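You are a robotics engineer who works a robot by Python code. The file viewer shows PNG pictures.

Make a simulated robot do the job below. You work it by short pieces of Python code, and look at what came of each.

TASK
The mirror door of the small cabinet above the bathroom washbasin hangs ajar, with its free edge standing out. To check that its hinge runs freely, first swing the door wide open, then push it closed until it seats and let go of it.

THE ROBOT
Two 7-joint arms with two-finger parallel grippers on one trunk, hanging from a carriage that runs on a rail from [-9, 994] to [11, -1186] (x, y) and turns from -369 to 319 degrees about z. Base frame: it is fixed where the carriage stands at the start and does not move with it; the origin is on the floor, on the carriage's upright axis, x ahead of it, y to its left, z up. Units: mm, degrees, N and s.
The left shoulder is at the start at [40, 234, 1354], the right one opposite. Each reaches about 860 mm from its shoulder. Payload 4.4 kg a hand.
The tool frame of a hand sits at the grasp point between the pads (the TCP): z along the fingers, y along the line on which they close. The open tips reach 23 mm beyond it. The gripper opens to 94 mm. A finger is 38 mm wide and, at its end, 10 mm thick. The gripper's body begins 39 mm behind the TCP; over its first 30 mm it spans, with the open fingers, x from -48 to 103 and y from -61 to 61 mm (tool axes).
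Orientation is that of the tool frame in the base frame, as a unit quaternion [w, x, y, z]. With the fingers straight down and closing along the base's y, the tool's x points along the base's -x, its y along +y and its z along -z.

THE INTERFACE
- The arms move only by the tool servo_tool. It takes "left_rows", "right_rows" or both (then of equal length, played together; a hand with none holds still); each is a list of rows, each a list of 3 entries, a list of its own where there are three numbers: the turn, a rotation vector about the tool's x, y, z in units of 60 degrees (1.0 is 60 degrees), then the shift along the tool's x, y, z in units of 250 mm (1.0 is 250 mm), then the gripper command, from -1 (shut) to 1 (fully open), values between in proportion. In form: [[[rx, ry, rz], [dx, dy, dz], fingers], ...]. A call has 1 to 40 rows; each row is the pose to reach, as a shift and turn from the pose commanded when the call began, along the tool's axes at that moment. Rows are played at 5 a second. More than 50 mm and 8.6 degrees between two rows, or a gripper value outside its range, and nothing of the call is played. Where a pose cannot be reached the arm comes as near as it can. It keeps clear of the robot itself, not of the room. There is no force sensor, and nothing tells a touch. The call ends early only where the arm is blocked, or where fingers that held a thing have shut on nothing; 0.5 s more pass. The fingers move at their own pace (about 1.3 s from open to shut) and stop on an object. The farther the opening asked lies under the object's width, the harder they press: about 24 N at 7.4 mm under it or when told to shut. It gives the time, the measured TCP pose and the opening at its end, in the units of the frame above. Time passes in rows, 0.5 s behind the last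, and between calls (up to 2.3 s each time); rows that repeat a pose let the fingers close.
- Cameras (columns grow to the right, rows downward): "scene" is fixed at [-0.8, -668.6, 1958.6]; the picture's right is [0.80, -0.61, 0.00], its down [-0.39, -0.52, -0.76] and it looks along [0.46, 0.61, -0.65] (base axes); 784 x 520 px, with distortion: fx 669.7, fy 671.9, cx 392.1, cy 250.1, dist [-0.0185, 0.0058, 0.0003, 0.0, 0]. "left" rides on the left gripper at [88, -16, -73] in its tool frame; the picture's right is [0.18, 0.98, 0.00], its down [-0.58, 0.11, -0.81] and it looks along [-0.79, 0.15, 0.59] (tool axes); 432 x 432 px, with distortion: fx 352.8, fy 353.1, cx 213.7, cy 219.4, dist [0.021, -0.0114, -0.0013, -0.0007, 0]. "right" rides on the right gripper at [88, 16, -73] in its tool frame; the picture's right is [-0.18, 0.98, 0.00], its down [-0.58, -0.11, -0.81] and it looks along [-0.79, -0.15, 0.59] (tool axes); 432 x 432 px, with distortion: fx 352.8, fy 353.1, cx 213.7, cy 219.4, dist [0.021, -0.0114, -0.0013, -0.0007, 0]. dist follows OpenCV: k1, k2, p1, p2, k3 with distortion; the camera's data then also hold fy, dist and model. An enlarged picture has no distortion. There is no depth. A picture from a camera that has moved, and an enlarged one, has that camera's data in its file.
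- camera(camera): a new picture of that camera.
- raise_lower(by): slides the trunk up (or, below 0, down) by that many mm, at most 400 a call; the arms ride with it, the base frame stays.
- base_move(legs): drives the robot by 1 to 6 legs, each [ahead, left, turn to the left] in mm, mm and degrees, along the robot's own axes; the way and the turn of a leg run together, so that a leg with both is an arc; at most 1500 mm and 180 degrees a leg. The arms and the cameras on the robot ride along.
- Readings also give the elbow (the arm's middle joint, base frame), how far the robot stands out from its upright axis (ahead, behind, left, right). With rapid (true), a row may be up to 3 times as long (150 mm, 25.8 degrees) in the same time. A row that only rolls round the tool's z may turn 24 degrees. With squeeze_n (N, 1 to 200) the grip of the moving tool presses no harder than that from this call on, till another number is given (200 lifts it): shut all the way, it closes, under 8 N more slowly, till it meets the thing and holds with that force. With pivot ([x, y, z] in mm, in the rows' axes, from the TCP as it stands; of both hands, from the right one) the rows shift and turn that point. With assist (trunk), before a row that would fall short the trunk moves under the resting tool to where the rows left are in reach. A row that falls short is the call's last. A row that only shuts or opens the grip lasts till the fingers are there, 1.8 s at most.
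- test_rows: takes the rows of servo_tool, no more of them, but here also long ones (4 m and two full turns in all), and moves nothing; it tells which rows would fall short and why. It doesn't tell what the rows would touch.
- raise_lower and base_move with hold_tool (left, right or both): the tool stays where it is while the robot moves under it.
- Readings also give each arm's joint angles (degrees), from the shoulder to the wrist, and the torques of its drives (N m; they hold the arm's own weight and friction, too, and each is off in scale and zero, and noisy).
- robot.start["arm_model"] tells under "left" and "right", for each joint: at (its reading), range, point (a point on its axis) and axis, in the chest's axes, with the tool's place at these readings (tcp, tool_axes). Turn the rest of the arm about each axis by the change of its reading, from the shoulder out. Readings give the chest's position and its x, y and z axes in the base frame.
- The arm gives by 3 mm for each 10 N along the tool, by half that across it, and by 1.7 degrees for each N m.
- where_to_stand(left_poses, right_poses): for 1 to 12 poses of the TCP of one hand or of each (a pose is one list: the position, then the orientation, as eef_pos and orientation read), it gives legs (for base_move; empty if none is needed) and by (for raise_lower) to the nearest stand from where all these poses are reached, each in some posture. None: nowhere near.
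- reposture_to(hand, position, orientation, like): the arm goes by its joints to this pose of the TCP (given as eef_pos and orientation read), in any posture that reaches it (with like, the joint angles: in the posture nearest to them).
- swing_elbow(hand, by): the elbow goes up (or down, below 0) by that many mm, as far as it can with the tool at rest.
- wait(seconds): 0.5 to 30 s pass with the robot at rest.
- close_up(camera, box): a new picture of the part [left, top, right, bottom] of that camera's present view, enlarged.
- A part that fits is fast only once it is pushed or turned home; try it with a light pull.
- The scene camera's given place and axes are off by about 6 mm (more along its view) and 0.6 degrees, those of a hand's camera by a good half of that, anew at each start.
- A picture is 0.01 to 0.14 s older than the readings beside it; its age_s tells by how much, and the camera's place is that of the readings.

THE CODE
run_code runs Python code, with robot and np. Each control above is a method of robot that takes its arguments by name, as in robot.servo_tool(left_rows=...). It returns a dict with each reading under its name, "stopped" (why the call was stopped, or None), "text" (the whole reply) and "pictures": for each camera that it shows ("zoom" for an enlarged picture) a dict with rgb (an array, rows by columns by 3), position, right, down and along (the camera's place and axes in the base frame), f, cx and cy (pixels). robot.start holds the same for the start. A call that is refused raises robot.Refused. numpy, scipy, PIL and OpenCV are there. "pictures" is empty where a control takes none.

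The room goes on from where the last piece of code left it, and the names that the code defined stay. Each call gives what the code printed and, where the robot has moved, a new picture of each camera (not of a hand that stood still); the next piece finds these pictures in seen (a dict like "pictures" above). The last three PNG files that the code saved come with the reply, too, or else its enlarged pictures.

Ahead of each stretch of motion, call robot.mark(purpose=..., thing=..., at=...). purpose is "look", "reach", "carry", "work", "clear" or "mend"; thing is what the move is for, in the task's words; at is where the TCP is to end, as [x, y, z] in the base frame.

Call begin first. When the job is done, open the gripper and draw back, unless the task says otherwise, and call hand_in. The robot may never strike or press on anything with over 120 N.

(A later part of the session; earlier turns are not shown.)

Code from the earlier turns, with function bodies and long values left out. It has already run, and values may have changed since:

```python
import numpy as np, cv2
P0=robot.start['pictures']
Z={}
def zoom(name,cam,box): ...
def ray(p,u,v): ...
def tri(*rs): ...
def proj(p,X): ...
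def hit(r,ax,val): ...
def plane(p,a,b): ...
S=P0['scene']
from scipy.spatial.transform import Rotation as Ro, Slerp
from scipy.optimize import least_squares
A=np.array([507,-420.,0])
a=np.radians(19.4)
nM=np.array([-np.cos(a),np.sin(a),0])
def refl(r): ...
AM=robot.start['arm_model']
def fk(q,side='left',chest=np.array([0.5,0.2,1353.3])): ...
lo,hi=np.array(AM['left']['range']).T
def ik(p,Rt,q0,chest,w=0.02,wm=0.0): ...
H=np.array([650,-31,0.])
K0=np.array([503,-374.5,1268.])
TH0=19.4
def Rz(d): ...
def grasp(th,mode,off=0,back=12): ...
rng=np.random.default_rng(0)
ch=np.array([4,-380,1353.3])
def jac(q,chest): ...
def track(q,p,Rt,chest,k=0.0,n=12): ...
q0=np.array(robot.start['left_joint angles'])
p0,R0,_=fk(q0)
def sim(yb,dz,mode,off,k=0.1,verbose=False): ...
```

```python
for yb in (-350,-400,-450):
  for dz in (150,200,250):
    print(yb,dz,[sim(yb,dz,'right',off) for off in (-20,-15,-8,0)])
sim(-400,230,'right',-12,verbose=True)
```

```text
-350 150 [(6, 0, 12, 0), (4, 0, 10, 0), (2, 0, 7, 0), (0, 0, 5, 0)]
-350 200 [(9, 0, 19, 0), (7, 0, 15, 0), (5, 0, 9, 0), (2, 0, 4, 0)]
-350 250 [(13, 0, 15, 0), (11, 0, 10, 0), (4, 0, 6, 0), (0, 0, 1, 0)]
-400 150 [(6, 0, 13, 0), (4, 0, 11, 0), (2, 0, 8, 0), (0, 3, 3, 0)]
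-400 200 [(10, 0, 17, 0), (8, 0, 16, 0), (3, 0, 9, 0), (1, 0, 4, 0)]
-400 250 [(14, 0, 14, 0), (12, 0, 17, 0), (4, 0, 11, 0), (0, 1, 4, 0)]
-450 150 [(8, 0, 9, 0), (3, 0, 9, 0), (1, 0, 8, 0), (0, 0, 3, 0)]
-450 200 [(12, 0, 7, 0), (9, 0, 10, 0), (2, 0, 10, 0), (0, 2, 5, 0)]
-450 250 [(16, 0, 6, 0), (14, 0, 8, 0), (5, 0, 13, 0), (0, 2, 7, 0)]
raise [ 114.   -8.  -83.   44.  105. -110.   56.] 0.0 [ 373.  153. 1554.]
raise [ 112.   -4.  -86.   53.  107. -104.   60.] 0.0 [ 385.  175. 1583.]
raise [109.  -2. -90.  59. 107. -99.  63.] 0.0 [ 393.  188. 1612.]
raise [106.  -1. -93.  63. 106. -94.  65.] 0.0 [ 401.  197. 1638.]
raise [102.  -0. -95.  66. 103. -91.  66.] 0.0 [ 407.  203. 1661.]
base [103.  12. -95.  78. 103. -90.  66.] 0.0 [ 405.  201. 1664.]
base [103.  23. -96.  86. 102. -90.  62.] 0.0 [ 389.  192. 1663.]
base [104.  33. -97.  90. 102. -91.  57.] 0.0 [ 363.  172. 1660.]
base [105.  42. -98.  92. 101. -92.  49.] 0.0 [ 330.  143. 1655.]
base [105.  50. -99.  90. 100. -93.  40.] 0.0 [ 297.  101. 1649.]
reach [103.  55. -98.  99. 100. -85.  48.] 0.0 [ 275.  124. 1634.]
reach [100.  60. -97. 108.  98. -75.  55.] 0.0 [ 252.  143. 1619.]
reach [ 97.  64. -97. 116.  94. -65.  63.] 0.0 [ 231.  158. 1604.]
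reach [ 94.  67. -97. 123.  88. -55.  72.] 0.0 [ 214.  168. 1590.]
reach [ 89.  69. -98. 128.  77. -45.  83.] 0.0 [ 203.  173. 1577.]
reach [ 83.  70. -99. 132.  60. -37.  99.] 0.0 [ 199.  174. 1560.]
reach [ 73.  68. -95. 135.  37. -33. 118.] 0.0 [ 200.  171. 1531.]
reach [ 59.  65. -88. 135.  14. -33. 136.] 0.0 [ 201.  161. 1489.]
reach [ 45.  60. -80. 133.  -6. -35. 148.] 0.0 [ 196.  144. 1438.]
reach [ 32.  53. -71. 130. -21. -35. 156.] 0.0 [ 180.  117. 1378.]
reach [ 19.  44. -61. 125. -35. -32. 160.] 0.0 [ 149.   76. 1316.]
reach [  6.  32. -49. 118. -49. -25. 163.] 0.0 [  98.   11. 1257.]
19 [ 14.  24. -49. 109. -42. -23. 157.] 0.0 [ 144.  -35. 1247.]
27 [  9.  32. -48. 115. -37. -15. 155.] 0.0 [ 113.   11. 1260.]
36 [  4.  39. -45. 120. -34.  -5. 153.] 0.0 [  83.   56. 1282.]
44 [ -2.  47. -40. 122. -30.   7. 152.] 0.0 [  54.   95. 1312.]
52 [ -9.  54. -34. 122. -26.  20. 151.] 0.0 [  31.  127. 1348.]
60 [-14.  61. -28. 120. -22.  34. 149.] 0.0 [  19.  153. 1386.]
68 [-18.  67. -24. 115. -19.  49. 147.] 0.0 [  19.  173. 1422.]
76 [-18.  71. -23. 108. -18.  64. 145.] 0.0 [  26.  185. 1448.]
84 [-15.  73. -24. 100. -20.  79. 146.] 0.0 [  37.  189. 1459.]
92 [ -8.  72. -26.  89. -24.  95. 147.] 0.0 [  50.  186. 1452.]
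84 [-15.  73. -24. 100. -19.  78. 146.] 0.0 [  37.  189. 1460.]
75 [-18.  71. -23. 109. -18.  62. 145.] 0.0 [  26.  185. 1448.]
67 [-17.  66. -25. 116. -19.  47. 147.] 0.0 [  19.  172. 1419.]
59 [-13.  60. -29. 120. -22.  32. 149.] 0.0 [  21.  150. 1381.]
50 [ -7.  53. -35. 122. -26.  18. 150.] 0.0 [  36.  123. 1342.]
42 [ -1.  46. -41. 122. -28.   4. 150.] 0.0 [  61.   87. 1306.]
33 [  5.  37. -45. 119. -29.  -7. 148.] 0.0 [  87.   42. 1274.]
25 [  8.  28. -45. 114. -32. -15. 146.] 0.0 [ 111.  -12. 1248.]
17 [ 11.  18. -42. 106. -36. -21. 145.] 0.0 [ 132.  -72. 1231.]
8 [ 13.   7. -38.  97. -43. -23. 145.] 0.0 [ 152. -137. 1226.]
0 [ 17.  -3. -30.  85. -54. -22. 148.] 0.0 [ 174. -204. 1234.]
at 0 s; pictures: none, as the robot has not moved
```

```python
def ease(s): return s*s*(3-2*s)
def reach_path(mode,off,back=85,n=22):
    p1,R1=grasp(TH0,mode,off,back=back); sl=Slerp([0,1],Ro.from_matrix([R0,R1]))
    c1=p0+nM*75+[0,0,-60]; c2=p1+[-5,130,10]
    out=[]
    for t in np.linspace(0,1,n+1)[1:]:
        s=ease(t); p=(1-s)**3*p0+3*(1-s)**2*s*c1+3*(1-s)*s*s*c2+s**3*p1
        out.append((p,sl(s).as_matrix()))
    return out
def sim2(yb,dz,mode,off,k=0.1,verbose=False):
    q=q0.copy(); c0=np.array([.5,.2,1353.3]); log=[]
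    for p,Rt in reach_path(mode,off,n=12):
        q,e,ps=track(q,p,Rt,c0,k); log.append(('reach',q,e,ps[3],ps[5]))
    for s in np.linspace(0,1,6)[1:]:
        q,e,ps=track(q,p,Rt,c0+[0,0,dz*s],k); log.append(('raise',q,e,ps[3],ps[5]))
    for s in np.linspace(0,1,6)[1:]:
        c=c0+[0,yb*s,dz]; q,e,ps=track(q,p,Rt,c,k); log.append(('base',q,e,ps[3],ps[5]))
    for th in list(np.linspace(TH0,92,10))+list(np.linspace(92,0,12)[1:]):
        q,e,ps=track(q,*grasp(th,mode,off),c,k); log.append((round(th),q,e,ps[3],ps[5]))
    if verbose:
        for l in log: print(l[0],l[1],round(l[2],1),l[3],l[4])
    arc=log[22:]; re=log[2:22]
    mg=lambda L:round(min(min((l[1]-lo).min(),(hi-l[1]).min()) for l in L))
    return mg(re),round(max(l[2] for l in re)),mg(arc),round(max(l[2] for l in arc))
for mode in ('right','left','down'):
    for k in (0,0.1):
        print(mode,k,[sim2(-380,220,mode,off,k) for off in (-12,-6,0)])
sim2(-380,220,'right',-10,verbose=True); print(); sim2(-380,220,'left',-6,verbose=True)
def q2R(q): return Ro.from_quat([q[1],q[2],q[3],q[0]]).as_matrix()
def mkrows(poses,pc,Rc,g):
    gs=g if hasattr(g,'__len__') else [g]*len(poses)
    return [[(Ro.from_matrix(Rc.T@Rt).as_rotvec(degrees=True)/60).tolist(),(Rc.T@(p-pc)/250).tolist(),float(gg)] for (p,Rt),gg in zip(poses,gs)]
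pc=np.array(robot.start['left_eef_pos']); Rc=q2R(robot.start['left_orientation'])
for mode in ('right','left'):
    print(robot.test_rows(left_rows=mkrows(reach_path(mode,-10),pc,Rc,1))['text'])
```

```text
0, 48, 0, 0), (0, 101, 0, 1)]
right 0.1 [(0, 11, 19, 0), (0, 49, 14, 0), (0, 102, 11, 0)]
left 0 [(0, 43, 0, 105), (0, 68, 0, 85), (0, 100, 0, 64)]
left 0.1 [(0, 35, 0, 105), (0, 61, 0, 85), (0, 96, 0, 61)]
down 0 [(0, 27, 0, 341), (0, 56, 0, 310), (0, 93, 0, 276)]
down 0.1 [(0, 19, 0, 338), (0, 53, 0, 308), (0, 89, 0, 273)]
reach [ 118.  -10.  -81.   38.  106. -112.   54.] 0.0 [ 359.  141. 1530.] [ 561.  -76. 1668.]
reach [ 118.   -3.  -82.   52.  109. -104.   64.] 0.0 [ 369.  185. 1529.] [ 541.  -63. 1655.]
reach [116.   4. -82.  68. 108. -93.  76.] 0.0 [ 377.  229. 1521.] [ 512.  -48. 1631.]
reach [114.   9. -83.  83. 103. -81.  91.] 0.0 [ 382.  262. 1508.] [ 474.  -41. 1593.]
reach [112.  11. -86.  96.  91. -68. 109.] 0.0 [ 386.  276. 1496.] [ 432.  -45. 1542.]
reach [111.   9. -90. 105.  71. -59. 132.] 0.0 [ 391.  264. 1485.] [ 390.  -63. 1482.]
reach [105.   4. -93. 109.  47. -62. 155.] 0.0 [ 404.  227. 1448.] [ 353.  -95. 1420.]
reach [ 94.  -4. -91. 107.  25. -72. 165.] 0.0 [ 411.  179. 1376.] [ 324. -136. 1364.]
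reach [ 82. -11. -89. 102.   7. -78. 166.] 0.0 [ 399.  134. 1301.] [ 304. -179. 1320.]
reach [ 72. -17. -87.  95.  -8. -78. 166.] 0.0 [ 374.   97. 1248.] [ 294. -217. 1290.]
reach [ 65. -21. -85.  89. -19. -76. 166.] 0.0 [ 350.   73. 1214.] [ 289. -243. 1273.]
reach [ 61. -23. -83.  87. -25. -74. 164.] 0.0 [ 334.   62. 1194.] [ 288. -253. 1268.]
raise [ 54. -22. -83.  84. -31. -70. 164.] 0.0 [ 314.   66. 1202.] [ 288. -253. 1268.]
raise [ 47. -21. -83.  81. -38. -66. 165.] 0.0 [ 291.   69. 1215.] [ 288. -253. 1268.]
raise [ 41. -21. -83.  77. -45. -61. 168.] 0.0 [ 266.   71. 1233.] [ 288. -253. 1268.]
raise [ 35. -21. -80.  71. -54. -55. 171.] 0.0 [ 237.   70. 1255.] [ 288. -253. 1268.]
raise [ 25. -23. -73.  64. -69. -45. 172.] 16.7 [ 192.   61. 1276.] [ 289. -251. 1266.]
base [ 20. -12. -69.  82. -64. -43. 165.] 0.0 [ 176.   53. 1239.] [ 288. -253. 1268.]
base [ 16.  -2. -65.  96. -59. -41. 158.] 0.0 [ 159.   43. 1219.] [ 288. -253. 1268.]
base [ 13.   8. -61. 106. -54. -38. 155.] 0.0 [ 141.   34. 1212.] [ 288. -253. 1268.]
base [ 10.  18. -56. 114. -49. -34. 154.] 0.0 [ 120.   23. 1218.] [ 288. -253. 1268.]
base [  5.  28. -49. 120. -46. -28. 156.] 0.0 [  93.    7. 1234.] [ 288. -253. 1268.]
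19 [ 14.  20. -49. 109. -41. -26. 152.] 0.0 [ 146.  -38. 1229.] [ 351. -289. 1268.]
27 [ 10.  29. -49. 116. -36. -20. 151.] 0.0 [ 120.   14. 1242.] [ 318. -245. 1268.]
36 [  6.  37. -48. 122. -33. -11. 151.] 0.0 [  92.   64. 1265.] [ 291. -196. 1268.]
44 [  0.  46. -43. 125. -30.   0. 151.] 0.0 [  64.  107. 1296.] [ 272. -144. 1268.]
52 [ -6.  53. -37. 125. -27.  14. 151.] 0.0 [  38.  142. 1332.] [ 260.  -90. 1268.]
60 [-13.  60. -30. 123. -22.  28. 149.] 0.0 [  22.  171. 1371.] [ 255.  -34. 1268.]
68 [-17.  66. -25. 119. -19.  43. 147.] 0.0 [  19.  192. 1409.] [ 259.   21. 1268.]
76 [-19.  72. -23. 113. -17.  58. 145.] 0.0 [  25.  206. 1441.] [ 270.   75. 1268.]
84 [-17.  74. -23. 105. -18.  73. 146.] 0.0 [  35.  212. 1457.] [ 289.  128. 1268.]
92 [-11.  74. -24.  95. -22.  89. 148.] 0.0 [  46.  210. 1452.] [ 314.  177. 1268.]
84 [-17.  74. -23. 105. -18.  72. 146.] 0.0 [  35.  212. 1456.] [ 288.  126. 1268.]
75 [-19.  71. -23. 113. -17.  57. 145.] 0.0 [  25.  205. 1439.] [ 269.   71. 1268.]
67 [-17.  66. -25. 120. -19.  41. 147.] 0.0 [  18.  190. 1405.] [ 258.   15. 1268.]
59 [-12.  59. -31. 124. -23.  26. 149.] 0.0 [  24.  167. 1365.] [ 255.  -43. 1268.]
50 [ -5.  52. -38. 125. -27.  11. 150.] 0.0 [  43.  137. 1325.] [ 261. -100. 1268.]
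42 [  1.  44. -44. 124. -29.  -2. 149.] 0.0 [  70.   98. 1288.] [ 276. -156. 1268.]
33 [  6.  35. -47. 120. -30. -13. 148.] 0.0 [  96.   48. 1256.] [ 298. -209. 1268.]
25 [  9.  25. -47. 114. -33. -20. 146.] 0.0 [ 118.   -9. 1232.] [ 327. -258. 1268.]
17 [ 12.  15. -44. 106. -38. -25. 145.] 0.0 [ 137.  -72. 1218.] [ 364. -303. 1268.]
8 [ 14.   4. -39.  96. -46. -26. 146.] 0.0 [ 157. -137. 1216.] [ 406. -341. 1268.]
0 [ 18.  -6. -32.  84. -58. -26. 151.] 0.0 [ 180. -200. 1229.] [ 454. -374. 1268.]

reach [ 119.  -11.  -83.   37.  105. -113.   50.] 0.0 [ 356.  134. 1531.] [ 558.  -84. 1668.]
reach [ 120.   -6.  -87.   49.  106. -108.   52.] 0.0 [ 359.  162. 1539.] [ 533.  -90. 1655.]
reach [ 122.   -3.  -91.   64.  104. -102.   52.] 0.0 [ 356.  184. 1550.] [ 494. -102. 1630.]
reach [124.  -2. -95.  77.  98. -96.  53.] 0.0 [ 351.  191. 1560.] [ 445. -121. 1590.]
reach [125.  -4. -99.  88.  89. -91.  55.] 0.0 [ 346.  178. 1564.] [ 393. -145. 1536.]
reach [ 126.   -9. -103.   95.   77.  -87.   57.] 0.0 [ 340.  143. 1562.] [ 345. -171. 1473.]
reach [ 125.  -17. -108.   97.   65.  -86.   57.] 0.0 [ 331.   97. 1549.] [ 307. -198. 1410.]
reach [ 122.  -23. -111.   96.   51.  -87.   54.] 8.7 [ 328.   61. 1522.] [ 289. -219. 1357.]
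reach [ 113.  -23. -111.   93.   35.  -90.   44.] 47.4 [ 351.   61. 1475.] [ 303. -225. 1325.]
reach [ 104.  -23. -110.   89.   19.  -90.   32.] 61.3 [ 366.   61. 1425.] [ 312. -234. 1295.]
reach [  97.  -23. -108.   86.    8.  -87.   22.] 61.1 [ 372.   61. 1384.] [ 316. -243. 1277.]
reach [  92.  -23. -105.   84.    2.  -85.   16.] 52.4 [ 373.   60. 1354.] [ 313. -250. 1269.]
raise [  82.  -23. -106.   82.   -6.  -85.   13.] 46.9 [ 369.   61. 1344.] [ 309. -251. 1264.]
raise [  74.  -23. -107.   78.  -14.  -83.   12.] 40.3 [ 357.   61. 1339.] [ 304. -253. 1261.]
raise [  66.  -23. -107.   74.  -22.  -80.   12.] 35.1 [ 340.   61. 1340.] [ 300. -254. 1259.]
raise [  58.  -23. -107.   68.  -29.  -76.   13.] 33.7 [ 319.   61. 1346.] [ 297. -253. 1257.]
raise [  51.  -23. -107.   61.  -36.  -72.   15.] 39.2 [ 295.   61. 1358.] [ 298. -249. 1254.]
base [  53.  -13. -106.   80.  -38.  -77.   12.] 0.0 [ 321.   46. 1350.] [ 280. -269. 1268.]
base [  54.   -1. -107.   94.  -40.  -80.   11.] 0.0 [ 338.   43. 1347.] [ 280. -269. 1268.]
base [  56.   10. -109.  105.  -42.  -81.   12.] 0.0 [ 344.   40. 1354.] [ 280. -269. 1268.]
base [  57.   21. -112.  114.  -46.  -80.   15.] 0.0 [ 337.   37. 1369.] [ 280. -269. 1268.]
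base [  59.   32. -115.  120.  -50.  -77.   19.] 0.0 [ 318.   32. 1392.] [ 280. -269. 1268.]
19 [  62.   27. -112.  109.  -45.  -70.   22.] 0.0 [ 343.   -2. 1402.] [ 346. -300. 1268.]
27 [  63.   34. -116.  117.  -53.  -66.   25.] 0.0 [ 326.   39. 1412.] [ 311. -255. 1268.]
36 [  64.   41. -121.  122.  -63.  -60.   29.] 0.0 [ 302.   81. 1427.] [ 283. -205. 1268.]
44 [  65.   50. -125.  126.  -76.  -52.   37.] 0.0 [ 269.  124. 1445.] [ 262. -152. 1268.]
52 [  66.   59. -128.  127.  -95.  -45.   51.] 0.0 [ 227.  163. 1467.] [ 249.  -96. 1268.]
60 [  69.   67. -132.  125. -119.  -42.   72.] 0.0 [ 188.  191. 1494.] [ 244.  -39. 1268.]
68 [  74.   74. -136.  121. -143.  -46.   94.] 0.0 [ 153.  208. 1517.] [ 247.   18. 1268.]
76 [  78.   79. -138.  114. -161.  -55.  111.] 0.0 [ 127.  218. 1531.] [ 258.   74. 1268.]
84 [  88.   79. -147.  106. -164.  -69.  118.] 37.0 [ 126.  219. 1543.] [ 277.  129. 1268.]
92 [  92.   78. -147.   95. -164.  -83.  121.] 84.6 [ 138.  217. 1550.] [ 320.  179. 1280.]
84 [  89.   79. -147.  106. -164.  -68.  117.] 36.9 [ 129.  219. 1546.] [ 284.  125. 1273.]
75 [  80.   78. -140.  115. -159.  -55.  109.] 0.0 [ 131.  217. 1532.] [ 257.   70. 1268.]
67 [  69.   74. -130.  121. -143.  -44.   94.] 0.0 [ 149.  209. 1510.] [ 246.   12. 1268.]
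59 [  59.   69. -120.  125. -120.  -38.   72.] 0.0 [ 172.  193. 1477.] [ 244.  -47. 1268.]
50 [  51.   61. -110.  127.  -95.  -37.   49.] 0.0 [ 195.  169. 1436.] [ 251. -106. 1268.]
42 [  48.   52. -104.  125.  -74.  -42.   30.] 0.0 [ 224.  133. 1400.] [ 266. -164. 1268.]
33 [  48.   43. -101.  121.  -61.  -50.   19.] 0.0 [ 255.   90. 1373.] [ 290. -218. 1268.]
25 [ 49.  35. -97. 115. -53. -57.  14.] 0.0 [ 281.   44. 1356.] [ 321. -268. 1268.]
17 [ 49.  27. -94. 106. -47. -62.  11.] 0.0 [ 302.   -1. 1346.] [ 359. -314. 1268.]
8 [ 50.  20. -91.  96. -43. -65.  11.] 0.0 [ 319.  -46. 1342.] [ 403. -353. 1268.]
0 [ 52.  13. -87.  83. -41. -67.  11.] 0.0 [ 333.  -91. 1344.] [ 452. -386. 1268.]
every row is in reach
every row is in reach
at 0 s; pictures: scene
```

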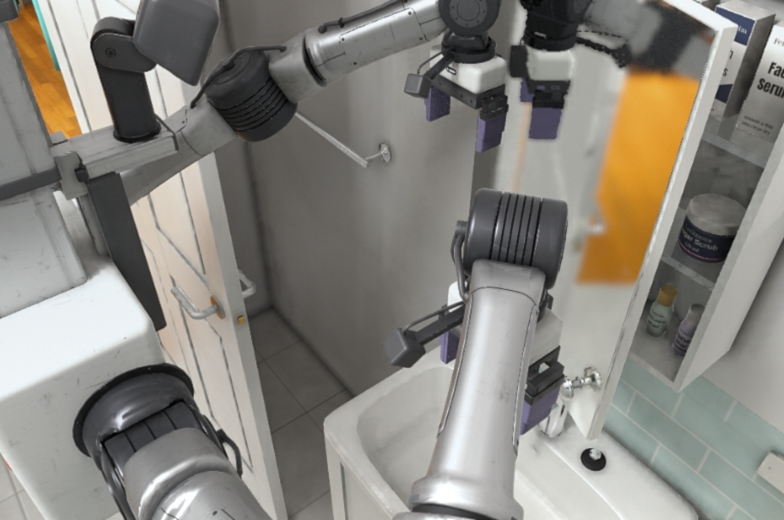

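```python
print([hit(ray(P0['right'],u,v),2,850) for u,v in ((0,0),(0,160),(215,0))])
OFF=-10
def plan(pm,frac,yb,dz,off,k,verbose=False,back=70):
    q=q0.copy(); c0=np.array([.5,.2,1353.3]); log=[]
    p1,R1=grasp(TH0,'right',off,back=back); sl=Slerp([0,1],Ro.from_matrix([R0,R1]))
    for s in np.linspace(0,1,6)[1:]:
        p=p0+(pm-p0)*s; Rt=sl(frac*s).as_matrix()
        q,e,ps=track(q,p,Rt,c0,k); log.append(('m1',q,e,ps[3],ps[5]))
    for s in np.linspace(0,1,6)[1:]:
        q,e,ps=track(q,p,Rt,c0+[0,yb*s,0],k); log.append(('base',q,e,ps[3],ps[5]))
    for s in np.linspace(0,1,4)[1:]:
        c=c0+[0,yb,dz*s]; q,e,ps=track(q,p,Rt,c,k); log.append(('raise',q,e,ps[3],ps[5]))
    for s in np.linspace(0,1,10)[1:]:
        p=pm+(p1-pm)*s; Rt=sl(frac+(1-frac)*s).as_matrix()
        q,e,ps=track(q,p,Rt,c,k); log.append(('m2',q,e,ps[3],ps[5]))
    for th in list(np.linspace(TH0,92,8))+list(np.linspace(92,0,10)[1:]):
        q,e,ps=track(q,*grasp(th,'right',off),c,k); log.append((round(th),q,e,ps[3],ps[5]))
    if verbose:
        for l in log: print(l[0],l[1],round(l[2],1),l[3],l[4])
plan(np.array([492,-175,1400.]),0.2,-380,220,OFF,0.05,True)
```

```text
[array([ 440., -814.,  850.]), array([  788., -1073.,   850.]), array([ 509., -439.,  850.])]
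m1 [ 116.   -9.  -79.   45.  104. -109.   61.] 0.0 [ 367.  148. 1518.] [ 547.  -92. 1649.]
m1 [ 114.   -6.  -80.   55.  105. -102.   70.] 0.0 [ 375.  164. 1510.] [ 526. -101. 1626.]
m1 [113.  -5. -81.  63. 105. -96.  77.] 0.0 [ 380.  174. 1501.] [ 505. -111. 1603.]
m1 [111.  -4. -81.  69. 103. -90.  84.] 0.0 [ 385.  178. 1492.] [ 484. -122. 1578.]
m1 [110.  -4. -82.  75.  99. -84.  91.] 0.0 [ 389.  178. 1483.] [ 462. -132. 1553.]
base [109.   8. -82.  87. 100. -85.  92.] 0.0 [ 394.  179. 1480.] [ 462. -132. 1553.]
base [108.  19. -81.  97. 101. -86.  90.] 0.0 [ 385.  175. 1473.] [ 462. -132. 1553.]
base [108.  30. -80. 103. 103. -87.  86.] 0.0 [ 363.  165. 1461.] [ 462. -132. 1553.]
base [107.  40. -79. 106. 104. -89.  80.] 0.0 [ 332.  148. 1448.] [ 462. -132. 1553.]
base [106.  50. -78. 107. 106. -91.  71.] 0.0 [ 294.  121. 1433.] [ 462. -132. 1553.]
raise [100.  53. -81. 113. 100. -85.  72.] 0.0 [ 289.  133. 1473.] [ 462. -132. 1553.]
raise [ 93.  54. -84. 116.  93. -78.  72.] 0.0 [ 285.  140. 1515.] [ 462. -132. 1553.]
raise [ 86.  54. -88. 117.  85. -71.  72.] 0.0 [ 283.  141. 1557.] [ 462. -132. 1553.]
m2 [ 82.  56. -88. 120.  78. -62.  80.] 0.0 [ 275.  146. 1542.] [ 442. -135. 1530.]
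m2 [ 78.  56. -88. 124.  68. -54.  90.] 0.0 [ 269.  149. 1524.] [ 422. -140. 1503.]
m2 [ 72.  56. -87. 126.  54. -47. 102.] 0.0 [ 264.  148. 1502.] [ 401. -147. 1474.]
m2 [ 64.  55. -84. 128.  37. -43. 116.] 0.0 [ 257.  144. 1471.] [ 381. -158. 1442.]
m2 [ 54.  53. -79. 129.  20. -42. 128.] 0.0 [ 247.  134. 1429.] [ 362. -172. 1409.]
m2 [ 43.  49. -73. 128.   3. -41. 137.] 0.0 [ 229.  117. 1382.] [ 344. -189. 1374.]
m2 [ 32.  44. -67. 126. -14. -40. 145.] 0.0 [ 203.   93. 1333.] [ 328. -210. 1339.]
m2 [ 21.  37. -60. 122. -30. -36. 152.] 0.0 [ 166.   58. 1283.] [ 313. -233. 1303.]
m2 [  9.  28. -51. 118. -47. -30. 159.] 0.0 [ 114.    6. 1238.] [ 301. -261. 1268.]
19 [ 15.  22. -51. 109. -43. -28. 156.] 0.0 [ 155.  -30. 1234.] [ 351. -289. 1268.]
30 [ 10.  32. -51. 118. -39. -19. 156.] 0.0 [ 119.   34. 1253.] [ 310. -231. 1268.]
40 [  3.  43. -46. 124. -37.  -5. 157.] 0.0 [  78.   91. 1284.] [ 279. -167. 1268.]
51 [ -7.  51. -36. 125. -34.  13. 157.] 0.0 [  36.  134. 1322.] [ 261.  -98. 1268.]
61 [-16.  59. -26. 123. -27.  32. 154.] 0.0 [  11.  167. 1367.] [ 255.  -27. 1268.]
71 [-21.  66. -19. 117. -22.  50. 150.] 0.0 [  10.  193. 1413.] [ 263.   44. 1268.]
82 [-21.  71. -18. 107. -20.  70. 148.] 0.0 [  23.  207. 1443.] [ 283.  113. 1268.]
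92 [-13.  72. -20.  95. -23.  90. 149.] 0.0 [  40.  207. 1444.] [ 314.  177. 1268.]
82 [-21.  72. -18. 107. -20.  70. 148.] 0.0 [  24.  207. 1445.] [ 283.  114. 1268.]
72 [-21.  67. -20. 116. -21.  51. 149.] 0.0 [  12.  195. 1416.] [ 263.   46. 1268.]
61 [-16.  60. -26. 123. -26.  32. 152.] 0.0 [  13.  170. 1372.] [ 255.  -23. 1268.]
51 [ -7.  52. -36. 125. -31.  13. 154.] 0.0 [  36.  137. 1326.] [ 260.  -94. 1268.]
41 [  2.  43. -45. 124. -33.  -4. 154.] 0.0 [  74.   94. 1285.] [ 278. -162. 1268.]
31 [  9.  32. -49. 119. -35. -17. 152.] 0.0 [ 110.   35. 1251.] [ 307. -226. 1268.]
20 [ 12.  20. -48. 110. -38. -25. 149.] 0.0 [ 137.  -36. 1227.] [ 347. -284. 1268.]
10 [ 15.   8. -43.  99. -46. -28. 149.] 0.0 [ 161. -112. 1219.] [ 396. -333. 1268.]
0 [ 19.  -4. -35.  84. -58. -28. 154.] 0.0 [ 188. -187. 1230.] [ 454. -374. 1268.]
at 0 s; pictures: none, as the robot has not moved
```

```python
def show(r):
    print(r['text'])
p1,R1=grasp(TH0,'right',OFF,back=70)
slA=Slerp([0,1],Ro.from_matrix([Rc,R1]))
pm=np.array([483,-190,1400.])
poses=[(pc+(pm-pc)*s+nM*10*np.sin(np.pi*s),slA(0.2*s).as_matrix()) for s in ease(np.linspace(0,1,9)[1:])]
rows=mkrows(poses,pc,Rc,1)
t=robot.test_rows(left_rows=rows)['text']; print(t)
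if 'every row' in t:
    robot.mark(purpose='reach',thing='knob of the mirror door',at=pm.tolist())
    r=robot.servo_tool(left_rows=rows); show(r)
    pc,Rc=poses[-1]
```

```text
every row is in reach
time: 2.0
left_eef_pos: [482.7, -191.9, 1400.9]
left_orientation: [0.082, -0.082, 0.983, -0.14]
left_grip_width: 93.8
left_joint angles: [109.5, -6.5, -81.1, 73.5, 98.3, -85.0, 92.3]
left_joint torques: [19.22, 3.26, 7.82, -2.22, -0.15, 0.24, 0.03]
left_elbow: [387.8, 163.5, 1482.3]
right_eef_pos: [321.8, -405.1, 1464.6]
right_orientation: [0.0, 0.001, 1.0, 0.001]
right_grip_width: 94.3
right_joint angles: [0.0, 112.6, 33.4, 115.5, -53.7, 107.1, -142.0]
right_joint torques: [3.57, 9.08, 5.54, -3.83, 0.08, -0.06, 0.09]
right_elbow: [69.6, -574.8, 1511.8]
left joints allow a turn about the tool's z of: [260.0, -80.0]
trunk travel left (down, up): [-491.0, 279.0]
robot x, y, heading: [0.2, 3.1, 0.0]
stands out: [523.0, 94.0, 298.0, 655.0]
chest position: [0.5, 0.2, 1352.8]
chest axes: [[1.0, 0.0, 0.0], [0.0, 1.0, 0.0], [0.0, 0.0, 1.0]]
at 2 s; pictures: scene, left
```

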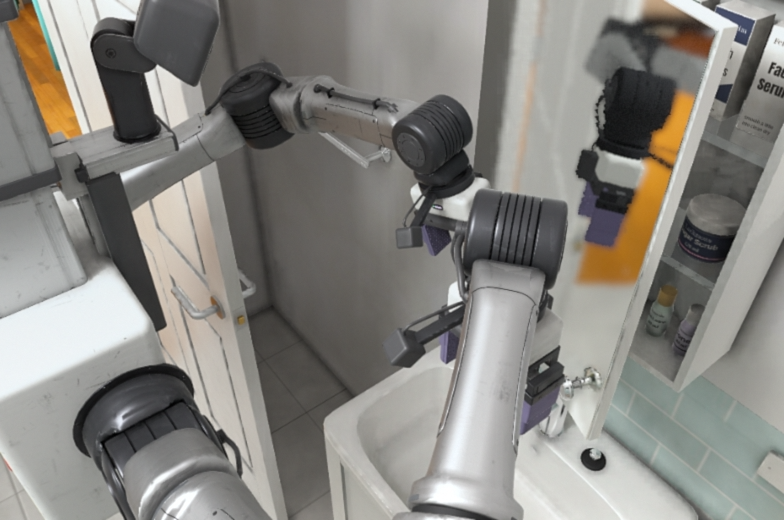

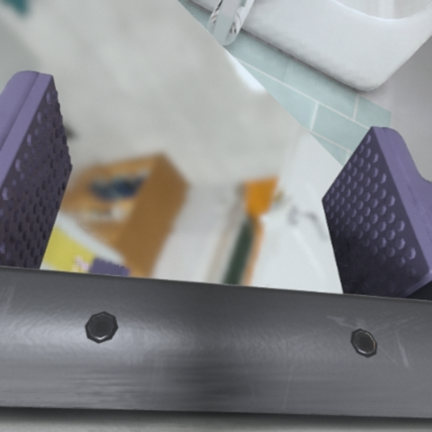

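```python
P1=dict(seen)
print([hit(ray(P1['left'],*uv),2,1205) for uv in ((180,1),(343,165))])
robot.mark(purpose='reach',thing='knob of the mirror door',at=pm.tolist())
r=robot.base_move(legs=[[0,-380,0]],hold_tool='left'); show(r)
```

```text
[array([ 558., -263., 1205.]), array([ 626.,  -67., 1205.])]
time: 9.9
left_eef_pos: [483.7, -187.1, 1399.9]
left_orientation: [0.081, -0.081, 0.984, -0.14]
left_grip_width: 93.8
left_joint angles: [104.4, 48.2, -74.6, 109.6, 105.3, -92.5, 75.0]
left_joint torques: [16.9, -1.46, 8.02, -2.33, 0.03, 0.17, -0.03]
left_elbow: [304.5, 120.9, 1428.6]
right_eef_pos: [325.9, -778.7, 1463.8]
right_orientation: [0.0, 0.001, 1.0, 0.001]
right_grip_width: 94.3
right_joint angles: [0.0, 112.6, 33.4, 115.5, -53.8, 107.1, -141.9]
right_joint torques: [3.22, 9.33, 5.16, -3.76, 0.1, -0.04, 0.07]
right_elbow: [70.2, -946.2, 1513.2]
trunk travel left (down, up): [-490.0, 280.0]
robot x, y, heading: [3.9, -372.1, 0.4]
stands out: [520.0, 94.0, 569.0, 655.0]
chest position: [2.8, -372.8, 1353.9]
chest axes: [[1.0, -0.0008, 0.0], [0.0008, 1.0, -0.0002], [0.0, 0.0002, 1.0]]
at 10 s; pictures: scene, right, left
```

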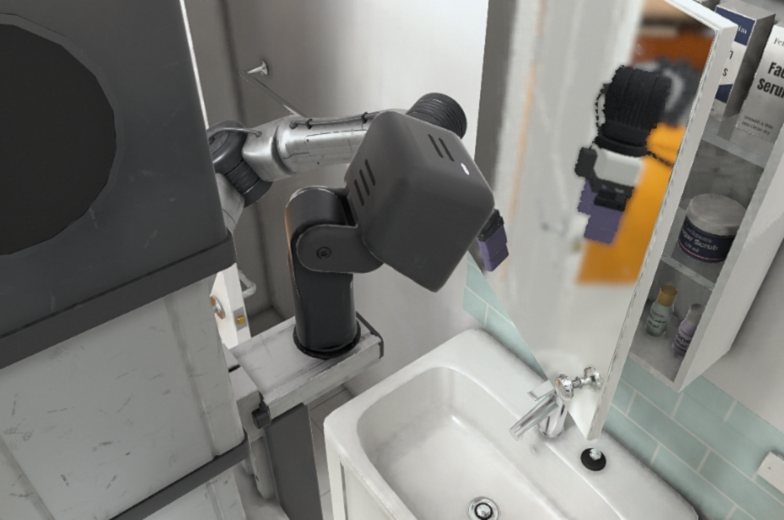

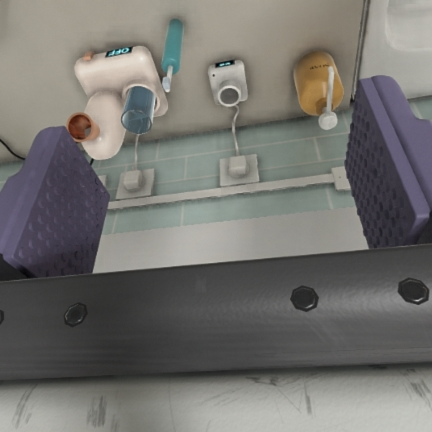

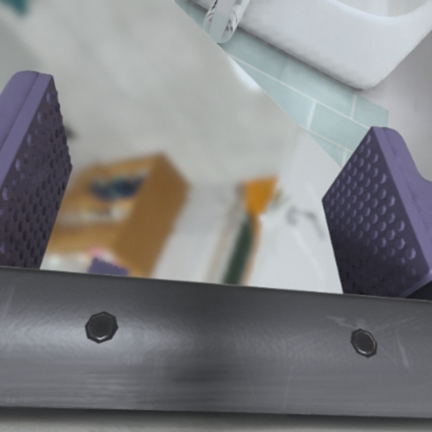

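```python
P2=dict(seen); S2=P2['scene']
np.set_printoptions(precision=1,suppress=True)
def sh(r,d): return r[0]+np.array(d),r[1]
print('head low corner',tri(ray(S,196,84),sh(ray(S2,434,291),[-2.3,373,0])))
print('head front corner',tri(ray(S,219,20),sh(ray(S2,493,203),[-2.3,373,0])))
robot.mark(purpose='reach',thing='knob of the mirror door',at=pm.tolist())
r=robot.raise_lower(by=220,hold_tool='left'); show(r)
zoom('sk3','scene',[545,360,605,405]); zoom('sb','scene',[440,220,620,450]);
```

```text
head low corner (array([ 216.2,  -55.4, 1649.6]), [1.8, 1.8])
head front corner (array([ 248.5,  -67.5, 1712.7]), [0.4, 0.4])
time: 13.8
left_eef_pos: [483.8, -187.0, 1399.6]
left_orientation: [0.081, -0.081, 0.984, -0.14]
left_grip_width: 93.8
left_joint angles: [83.9, 53.0, -85.7, 119.2, 82.9, -73.0, 76.0]
left_joint torques: [17.08, 0.54, 8.84, 0.09, 0.06, 0.16, 0.08]
left_elbow: [292.4, 139.0, 1549.1]
right_eef_pos: [324.5, -777.8, 1683.7]
right_orientation: [0.0, 0.001, 1.0, 0.001]
right_grip_width: 94.3
right_joint angles: [0.1, 112.6, 33.3, 115.5, -53.7, 107.1, -142.0]
right_joint torques: [3.54, 9.22, 5.72, -4.02, 0.23, 0.06, 0.0]
right_elbow: [69.6, -947.6, 1731.3]
trunk travel left (down, up): [-710.0, 60.0]
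robot x, y, heading: [3.9, -372.1, 0.4]
stands out: [520.0, 94.0, 583.0, 655.0]
chest position: [3.8, -372.8, 1571.7]
chest axes: [[1.0, -0.0008, 0.0], [0.0008, 1.0, 0.0], [0.0, 0.0, 1.0]]
sk3 (521, 784, 3) {'position': array([  -0.8, -668.6, 1958.6]), 'right': array([ 0.8, -0.6,  0. ]), 'down': array([-0.4, -0.5, -0.8]), 'along': array([ 0.5,  0.6, -0.6]), 'f': 7734.2, 'cx': -1724.9, 'cy': -1266.7, 'age_s': 0.1}
sb (521, 784, 3) {'position': array([  -0.8, -668.6, 1958.6]), 'right': array([ 0.8, -0.6,  0. ]), 'down': array([-0.4, -0.5, -0.8]), 'along': array([ 0.5,  0.6, -0.6]), 'f': 1515.5, 'cx': 78.9, 'cy': 68.0, 'age_s': 0.1}
at 14 s; pictures: scene, right, sk3.png, sb.png
```

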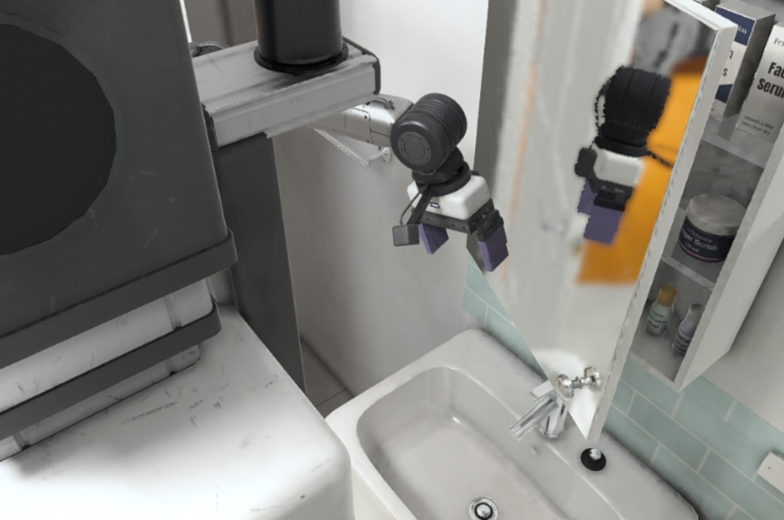

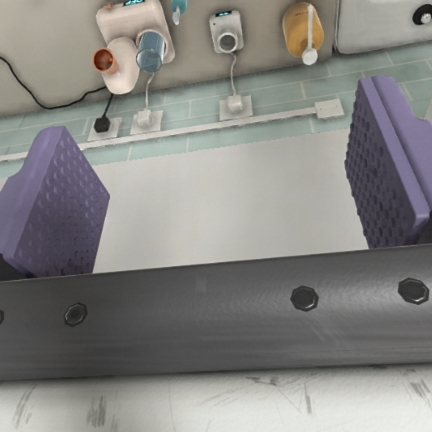

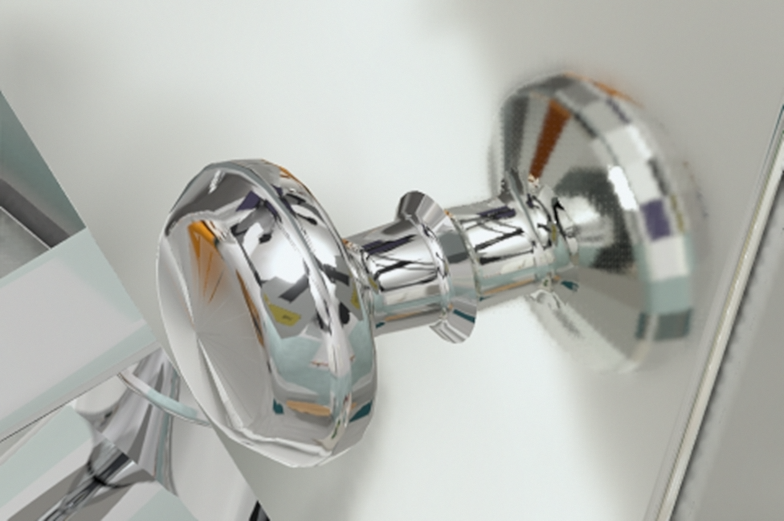

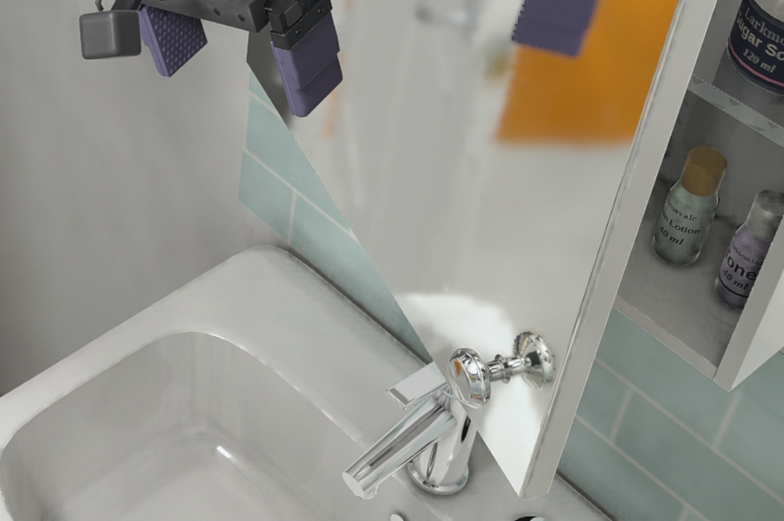

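```python
print('hinge corner',tri(ray(Z['sb'],247,62),ray(Z['lh'],196,52)),hit(ray(Z['sb'],247,62),2,1205),hit(ray(Z['sb'],520,496),2,1205))
print('knob face',tri(ray(Z['sk3'],194,335),ray(Z['rk2'],263,112)))
print('knob rim',tri(ray(Z['sk3'],277,313),ray(Z['rk2'],248,152)))
d=(np.array([504,-374,1268])-S['position'])@S['along']; print('dia',310/7734*d)
print('sanity: left TCP', proj(seen['scene'],np.array(r['left_eef_pos'])))
pc=np.array(r['left_eef_pos']); Rc=q2R(r['left_orientation']); qn=np.array(r['left_joint angles']); ch=np.array(r['chest position'])
p1,R1=grasp(TH0,'right',OFF,back=62)
slB=Slerp([0,1],Ro.from_matrix([Rc,R1]))
ss=ease(np.linspace(0,1,21)[1:])
posesB=[(pc+(p1-pc)*s+nM*25*np.sin(np.pi*s),slB(s).as_matrix()) for s in ss]
q=qn.copy()
for p,Rt in posesB:
    q,e,ps=track(q,p,Rt,ch,0.02); cam=p+Rt@[105,-16,-60]
    print(q,round(e,1),ps[3],'tcp clr',round((p-A)@nM),'cam clr',round((cam-A)@nM))
print(robot.test_rows(left_rows=mkrows(posesB,pc,Rc,1))['text'])
full=posesB[1::2]+[grasp(th,'right',OFF) for th in list(np.linspace(TH0,95,10))+list(np.linspace(95,-1,12)[1:])]
print(robot.test_rows(left_rows=mkrows(full,pc,Rc,1))['text'])
```

```text
hinge corner (array([ 639.2,  -36.5, 1207.7]), [2.6, 2.6]) [ 644.2  -35.  1205. ] [ 508.1 -419.6 1205. ]
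knob face (array([ 491.3, -370.7, 1271.6]), [0.9, 0.9])
knob rim (array([ 502.4, -373.4, 1269.3]), [1.0, 1.0])
dia 34.417268606154636
sanity: left TCP [[463.9 241. ]]
[ 83.7  52.9 -85.7 119.4  82.5 -72.5  76.6] 0.0 [ 293.4  141.3 1546.4] tcp clr 100 cam clr 198
[ 82.9  53.3 -85.5 120.4  81.2 -70.9  78.1] 0.0 [ 291.   143.1 1543.5] tcp clr 101 cam clr 200
[ 81.7  53.9 -85.4 121.8  79.  -68.4  80.5] 0.0 [ 287.2  145.8 1538.8] tcp clr 103 cam clr 202
[ 80.   54.7 -85.2 123.7  75.8 -65.1  83.9] 0.0 [ 282.5  149.1 1532.4] tcp clr 105 cam clr 205
[ 77.8  55.4 -85.  125.8  71.2 -61.3  88.3] 0.0 [ 277.   152.2 1524.1] tcp clr 108 cam clr 207
[ 75.   56.1 -84.8 128.   65.1 -57.3  93.8] 0.0 [ 271.4  154.9 1513.8] tcp clr 111 cam clr 210
[ 71.5  56.4 -84.4 130.   57.2 -53.5 100.4] 0.0 [ 265.8  156.3 1500.7] tcp clr 113 cam clr 212
[ 67.1  56.3 -83.5 131.7  47.6 -50.3 107.9] 0.0 [ 260.3  155.8 1484. ] tcp clr 115 cam clr 213
[ 61.7  55.6 -81.9 132.9  36.7 -47.9 115.8] 0.0 [ 254.5  153.  1463.1] tcp clr 115 cam clr 212
[ 55.4  54.2 -79.6 133.3  25.3 -46.4 123.4] 0.0 [ 247.7  147.3 1437.9] tcp clr 115 cam clr 210
[ 48.7  52.2 -76.8 132.9  13.9 -45.4 130.1] 0.0 [ 239.1  138.5 1409.5] tcp clr 112 cam clr 206
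[ 42.   49.5 -73.6 131.8   3.1 -44.5 135.9] 0.0 [ 228.3  126.6 1379.6] tcp clr 109 cam clr 200
[ 35.6  46.3 -70.4 130.   -6.8 -43.3 140.8] 0.0 [ 215.4  111.7 1350.1] tcp clr 105 cam clr 194
[ 29.9  42.8 -67.2 127.8 -15.9 -41.8 145.1] 0.0 [ 200.9   94.6 1322.3] tcp clr 100 cam clr 186
[ 24.7  39.1 -64.  125.3 -24.2 -39.9 148.8] 0.0 [ 185.1   76.  1297.4] tcp clr 95 cam clr 179
[ 20.2  35.5 -60.9 122.7 -31.4 -37.7 152.1] 0.0 [ 168.9   56.6 1276. ] tcp clr 90 cam clr 172
[ 16.4  32.1 -57.9 120.4 -37.5 -35.3 154.8] 0.0 [ 153.4   38.  1258.6] tcp clr 86 cam clr 166
[ 13.4  29.2 -55.4 118.5 -42.3 -33.1 156.9] 0.0 [ 139.9   21.7 1245.7] tcp clr 83 cam clr 161
[ 11.4  27.1 -53.4 117.3 -45.4 -31.4 158. ] 0.0 [ 130.     9.8 1237.4] tcp clr 81 cam clr 158
[ 10.4  26.2 -52.4 116.9 -46.3 -30.6 158. ] 0.0 [ 125.1    4.5 1233.8] tcp clr 80 cam clr 157
every row is in reach
every row is in reach
at 14 s; pictures: scene
```

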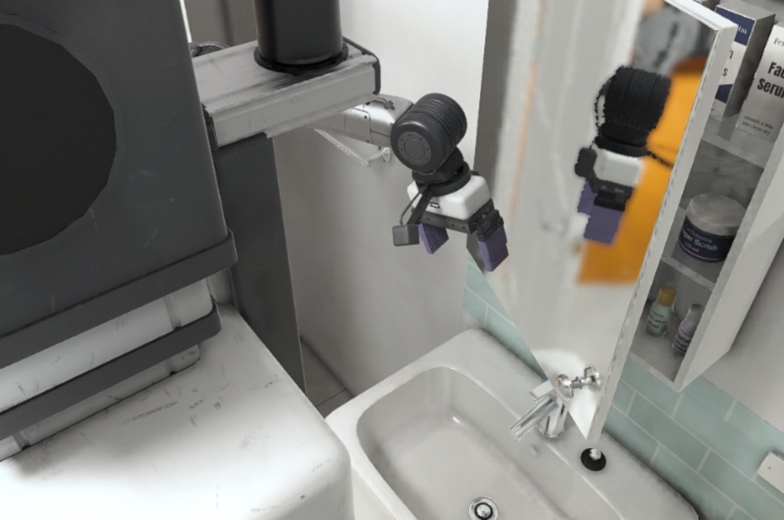

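```python
robot.mark(purpose='reach',thing='knob of the mirror door',at=p1.tolist())
r=robot.servo_tool(left_rows=mkrows(posesB,pc,Rc,[1]*8+[0.35]*12)); show(r)
pc,Rc=posesB[-1]; print(pc)
L=robot.camera(camera='left')['pictures']['left']
uv=proj(L,K0)[0]; print(uv)
zoom('lk','left',[int(uv[0]-75),int(uv[1]-85),int(uv[0]+75),int(uv[1]+65)] if uv[1]>85 else [int(uv[0]-75),0,int(uv[0]+75),150]); zoom('sk4','scene',[490,330,630,440]);
```

```text
time: 18.3
left_eef_pos: [447.6, -342.6, 1268.5]
left_orientation: [0.36, -0.357, 0.61, -0.609]
left_grip_width: 62.9
left_joint angles: [5.3, 22.6, -45.8, 117.1, -41.1, -26.0, 148.3]
left_joint torques: [8.01, 0.44, 3.08, 7.74, -0.37, 0.36, 0.03]
left_elbow: [100.4, -13.7, 1226.6]
right_eef_pos: [324.6, -777.8, 1684.2]
right_orientation: [0.0, 0.001, 1.0, 0.001]
right_grip_width: 94.3
right_joint angles: [0.1, 112.6, 33.3, 115.5, -53.7, 107.1, -142.0]
right_joint torques: [3.15, 9.64, 5.51, -3.84, 0.08, -0.07, 0.06]
right_elbow: [67.7, -946.5, 1733.8]
left joints allow a turn about the tool's z of: [360.0, -130.0]
trunk travel left (down, up): [-710.0, 60.0]
robot x, y, heading: [3.9, -372.1, 0.4]
stands out: [474.0, 94.0, 435.0, 655.0]
chest position: [2.8, -372.5, 1572.9]
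chest axes: [[1.0, -0.0008, 0.0001], [0.0008, 1.0, 0.0001], [-0.0001, -0.0001, 1.0]]
[ 449.  -344.1 1268. ]
[217.8  81.9]
lk (432, 432, 3) {'position': array([ 341.5, -382.6, 1285.6]), 'right': array([-0.1, -0.2, -1. ]), 'down': array([-0.4,  0.9, -0.1]), 'along': array([ 0.9,  0.4, -0.1]), 'f': 1018.5, 'cx': 206.3, 'cy': 629.3, 'age_s': 0.098}
sk4 (521, 784, 3) {'position': array([  -0.8, -668.6, 1958.6]), 'right': array([ 0.8, -0.6,  0. ]), 'down': array([-0.4, -0.5, -0.8]), 'along': array([ 0.5,  0.6, -0.6]), 'f': 3161.3, 'cx': -402.6, 'cy': -376.1, 'age_s': 0.097}
at 18 s; pictures: scene, left, lk.png, sk4.png
```

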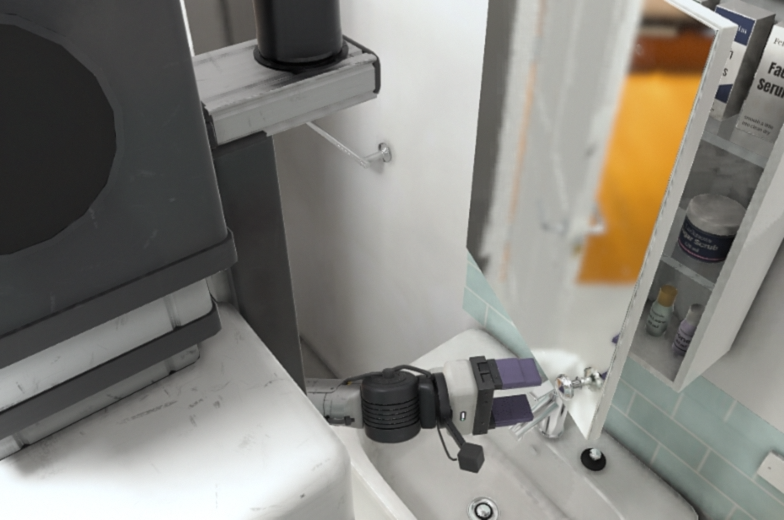

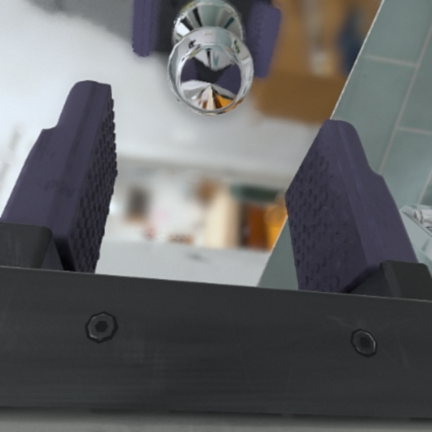

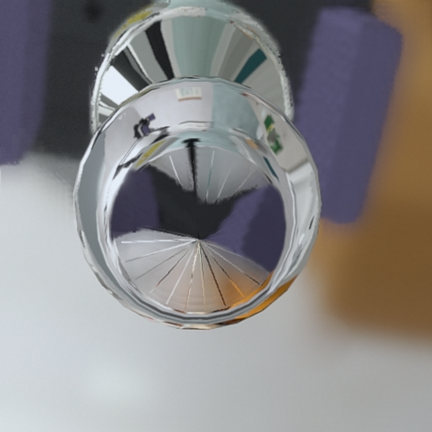

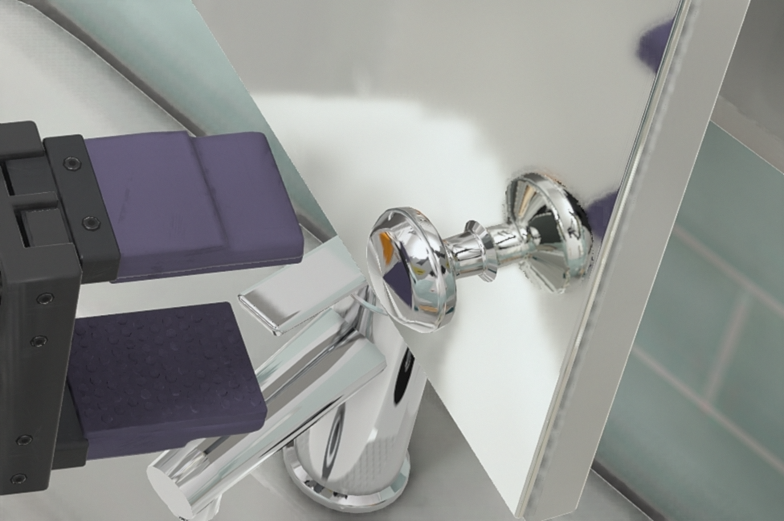

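```python
pm_=np.array(r['left_eef_pos']); Rm_=q2R(r['left_orientation']); w=r['left_grip_width']/2
print(Rm_.round(2))
for sx in (-19,19):
  for sy in (-w,w):
    X=pm_+Rm_@[sx,sy,23]; print(sx,sy,proj(Z['sk4'],X),proj(L,X))
print('face',tri(ray(Z['sk3'],194,335),ray(Z['lk'],197,240)),tri(ray(Z['rk2'],263,112),ray(Z['lk'],197,240)))
print('rim',tri(ray(Z['sk3'],277,313),ray(Z['lk'],197.5,203)),tri(ray(Z['rk2'],248,152),ray(Z['lk'],197.5,203)))
o,d=ray(Z['lk'],197.5,203); dep=34.4*1018.5/247; print('by size',o+d*dep/(d@Z['lk']['along']))
zoom('lf','left',[60,50,370,220]);
for sx in (-19,19):
  for sy in (-w,w):
    print(proj(Z['lf'],pm_+Rm_@[sx,sy,23]))
```

```text
[[-0.5  0.   0.9]
 [-0.9  0.  -0.5]
 [-0.  -1.   0. ]]
-19 -31.45 [[267.  161.5]] [[128.5 174.2]]
-19 31.45 [[236.2 306.7]] [[281.7 193.5]]
19 -31.45 [[311.2 274.7]] [[127.6  88.9]]
19 31.45 [[277.3 419.3]] [[320.4 120.2]]
face (array([ 491. , -372.4, 1272.7]), [1.7, 1.7]) (array([ 489.7, -372.6, 1272.2]), [1.4, 1.4])
rim (array([ 500.3, -376.4, 1272.8]), [2.1, 2.1]) (array([ 498.2, -376.2, 1272.2]), [2.2, 2.2])
by size [ 494.7 -378.5 1272.4]
lf (432, 432, 3) {'position': array([ 341.5, -382.6, 1285.6]), 'right': array([-0.1, -0.2, -1. ]), 'down': array([-0.4,  0.9, -0.1]), 'along': array([ 0.9,  0.4, -0.1]), 'f': 493.5, 'cx': 213.9, 'cy': 305.5, 'age_s': 0.098}
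[[ 95.  242.5]]
[[308.9 269.4]]
[[ 94.1 124.2]]
[[362.7 167.4]]
at 18 s; pictures: lf.png
```

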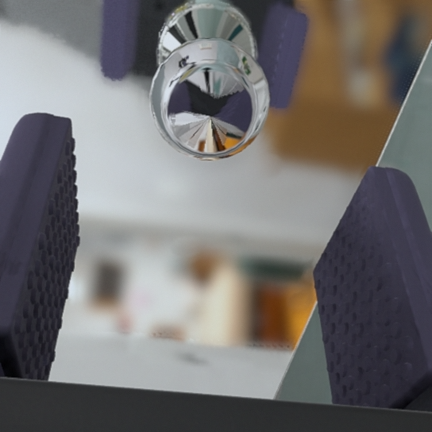

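```python
K0=np.array([499.5,-377,1271.]); H=np.array([647.5,-36.5,0]); TH0=19.5
p2,R2=grasp(TH0,'right',OFF,back=12)
poses=[(pc+(p2-pc)*s,R2) for s in ease(np.linspace(0,1,6)[1:])]
robot.mark(purpose='reach',thing='knob of the mirror door',at=p2.tolist())
r=robot.servo_tool(left_rows=mkrows(poses+[poses[-1]],pc,Rc,[0.1]*5+[-1])); show(r)
pc,Rc=p2,R2; print(pc)
zoom('lg','left',[110,40,330,260]); zoom('sk5','scene',[510,330,650,440]);
```

```text
time: 21.2
left_eef_pos: [488.1, -369.7, 1268.9]
left_orientation: [0.355, -0.356, 0.612, -0.61]
left_grip_width: 33.7
left_joint angles: [12.1, 18.5, -47.9, 109.9, -38.8, -26.3, 148.0]
left_joint torques: [15.49, -4.65, 4.84, 12.02, -0.99, 1.46, -0.01]
left_elbow: [139.6, -41.5, 1222.5]
right_eef_pos: [324.2, -777.8, 1684.1]
right_orientation: [0.0, 0.001, 1.0, 0.001]
right_grip_width: 94.3
right_joint angles: [0.1, 112.6, 33.3, 115.5, -53.7, 107.1, -142.0]
right_joint torques: [3.57, 9.66, 5.72, -4.16, 0.14, -0.04, 0.06]
right_elbow: [67.7, -946.5, 1733.8]
left joints allow a turn about the tool's z of: [360.0, -120.0]
trunk travel left (down, up): [-710.0, 60.0]
robot x, y, heading: [3.9, -372.1, 0.4]
stands out: [514.0, 94.0, 407.0, 655.0]
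chest position: [2.3, -372.5, 1572.9]
chest axes: [[1.0, -0.0008, -0.0006], [0.0008, 1.0, 0.0001], [0.0006, -0.0001, 1.0]]
[ 489.1 -371.1 1271. ]
lg (432, 432, 3) {'position': array([ 380.7, -411.1, 1286.2]), 'right': array([-0.1, -0.2, -1. ]), 'down': array([-0.4,  0.9, -0.1]), 'along': array([ 0.9,  0.4, -0.1]), 'f': 694.0, 'cx': 203.4, 'cy': 351.1, 'age_s': 0.092}
sk5 (521, 784, 3) {'position': array([  -0.8, -668.6, 1958.6]), 'right': array([ 0.8, -0.6,  0. ]), 'down': array([-0.4, -0.5, -0.8]), 'along': array([ 0.5,  0.6, -0.6]), 'f': 3161.3, 'cx': -497.6, 'cy': -376.1, 'age_s': 0.091}
at 21 s; pictures: scene, left, lg.png, sk5.png
```

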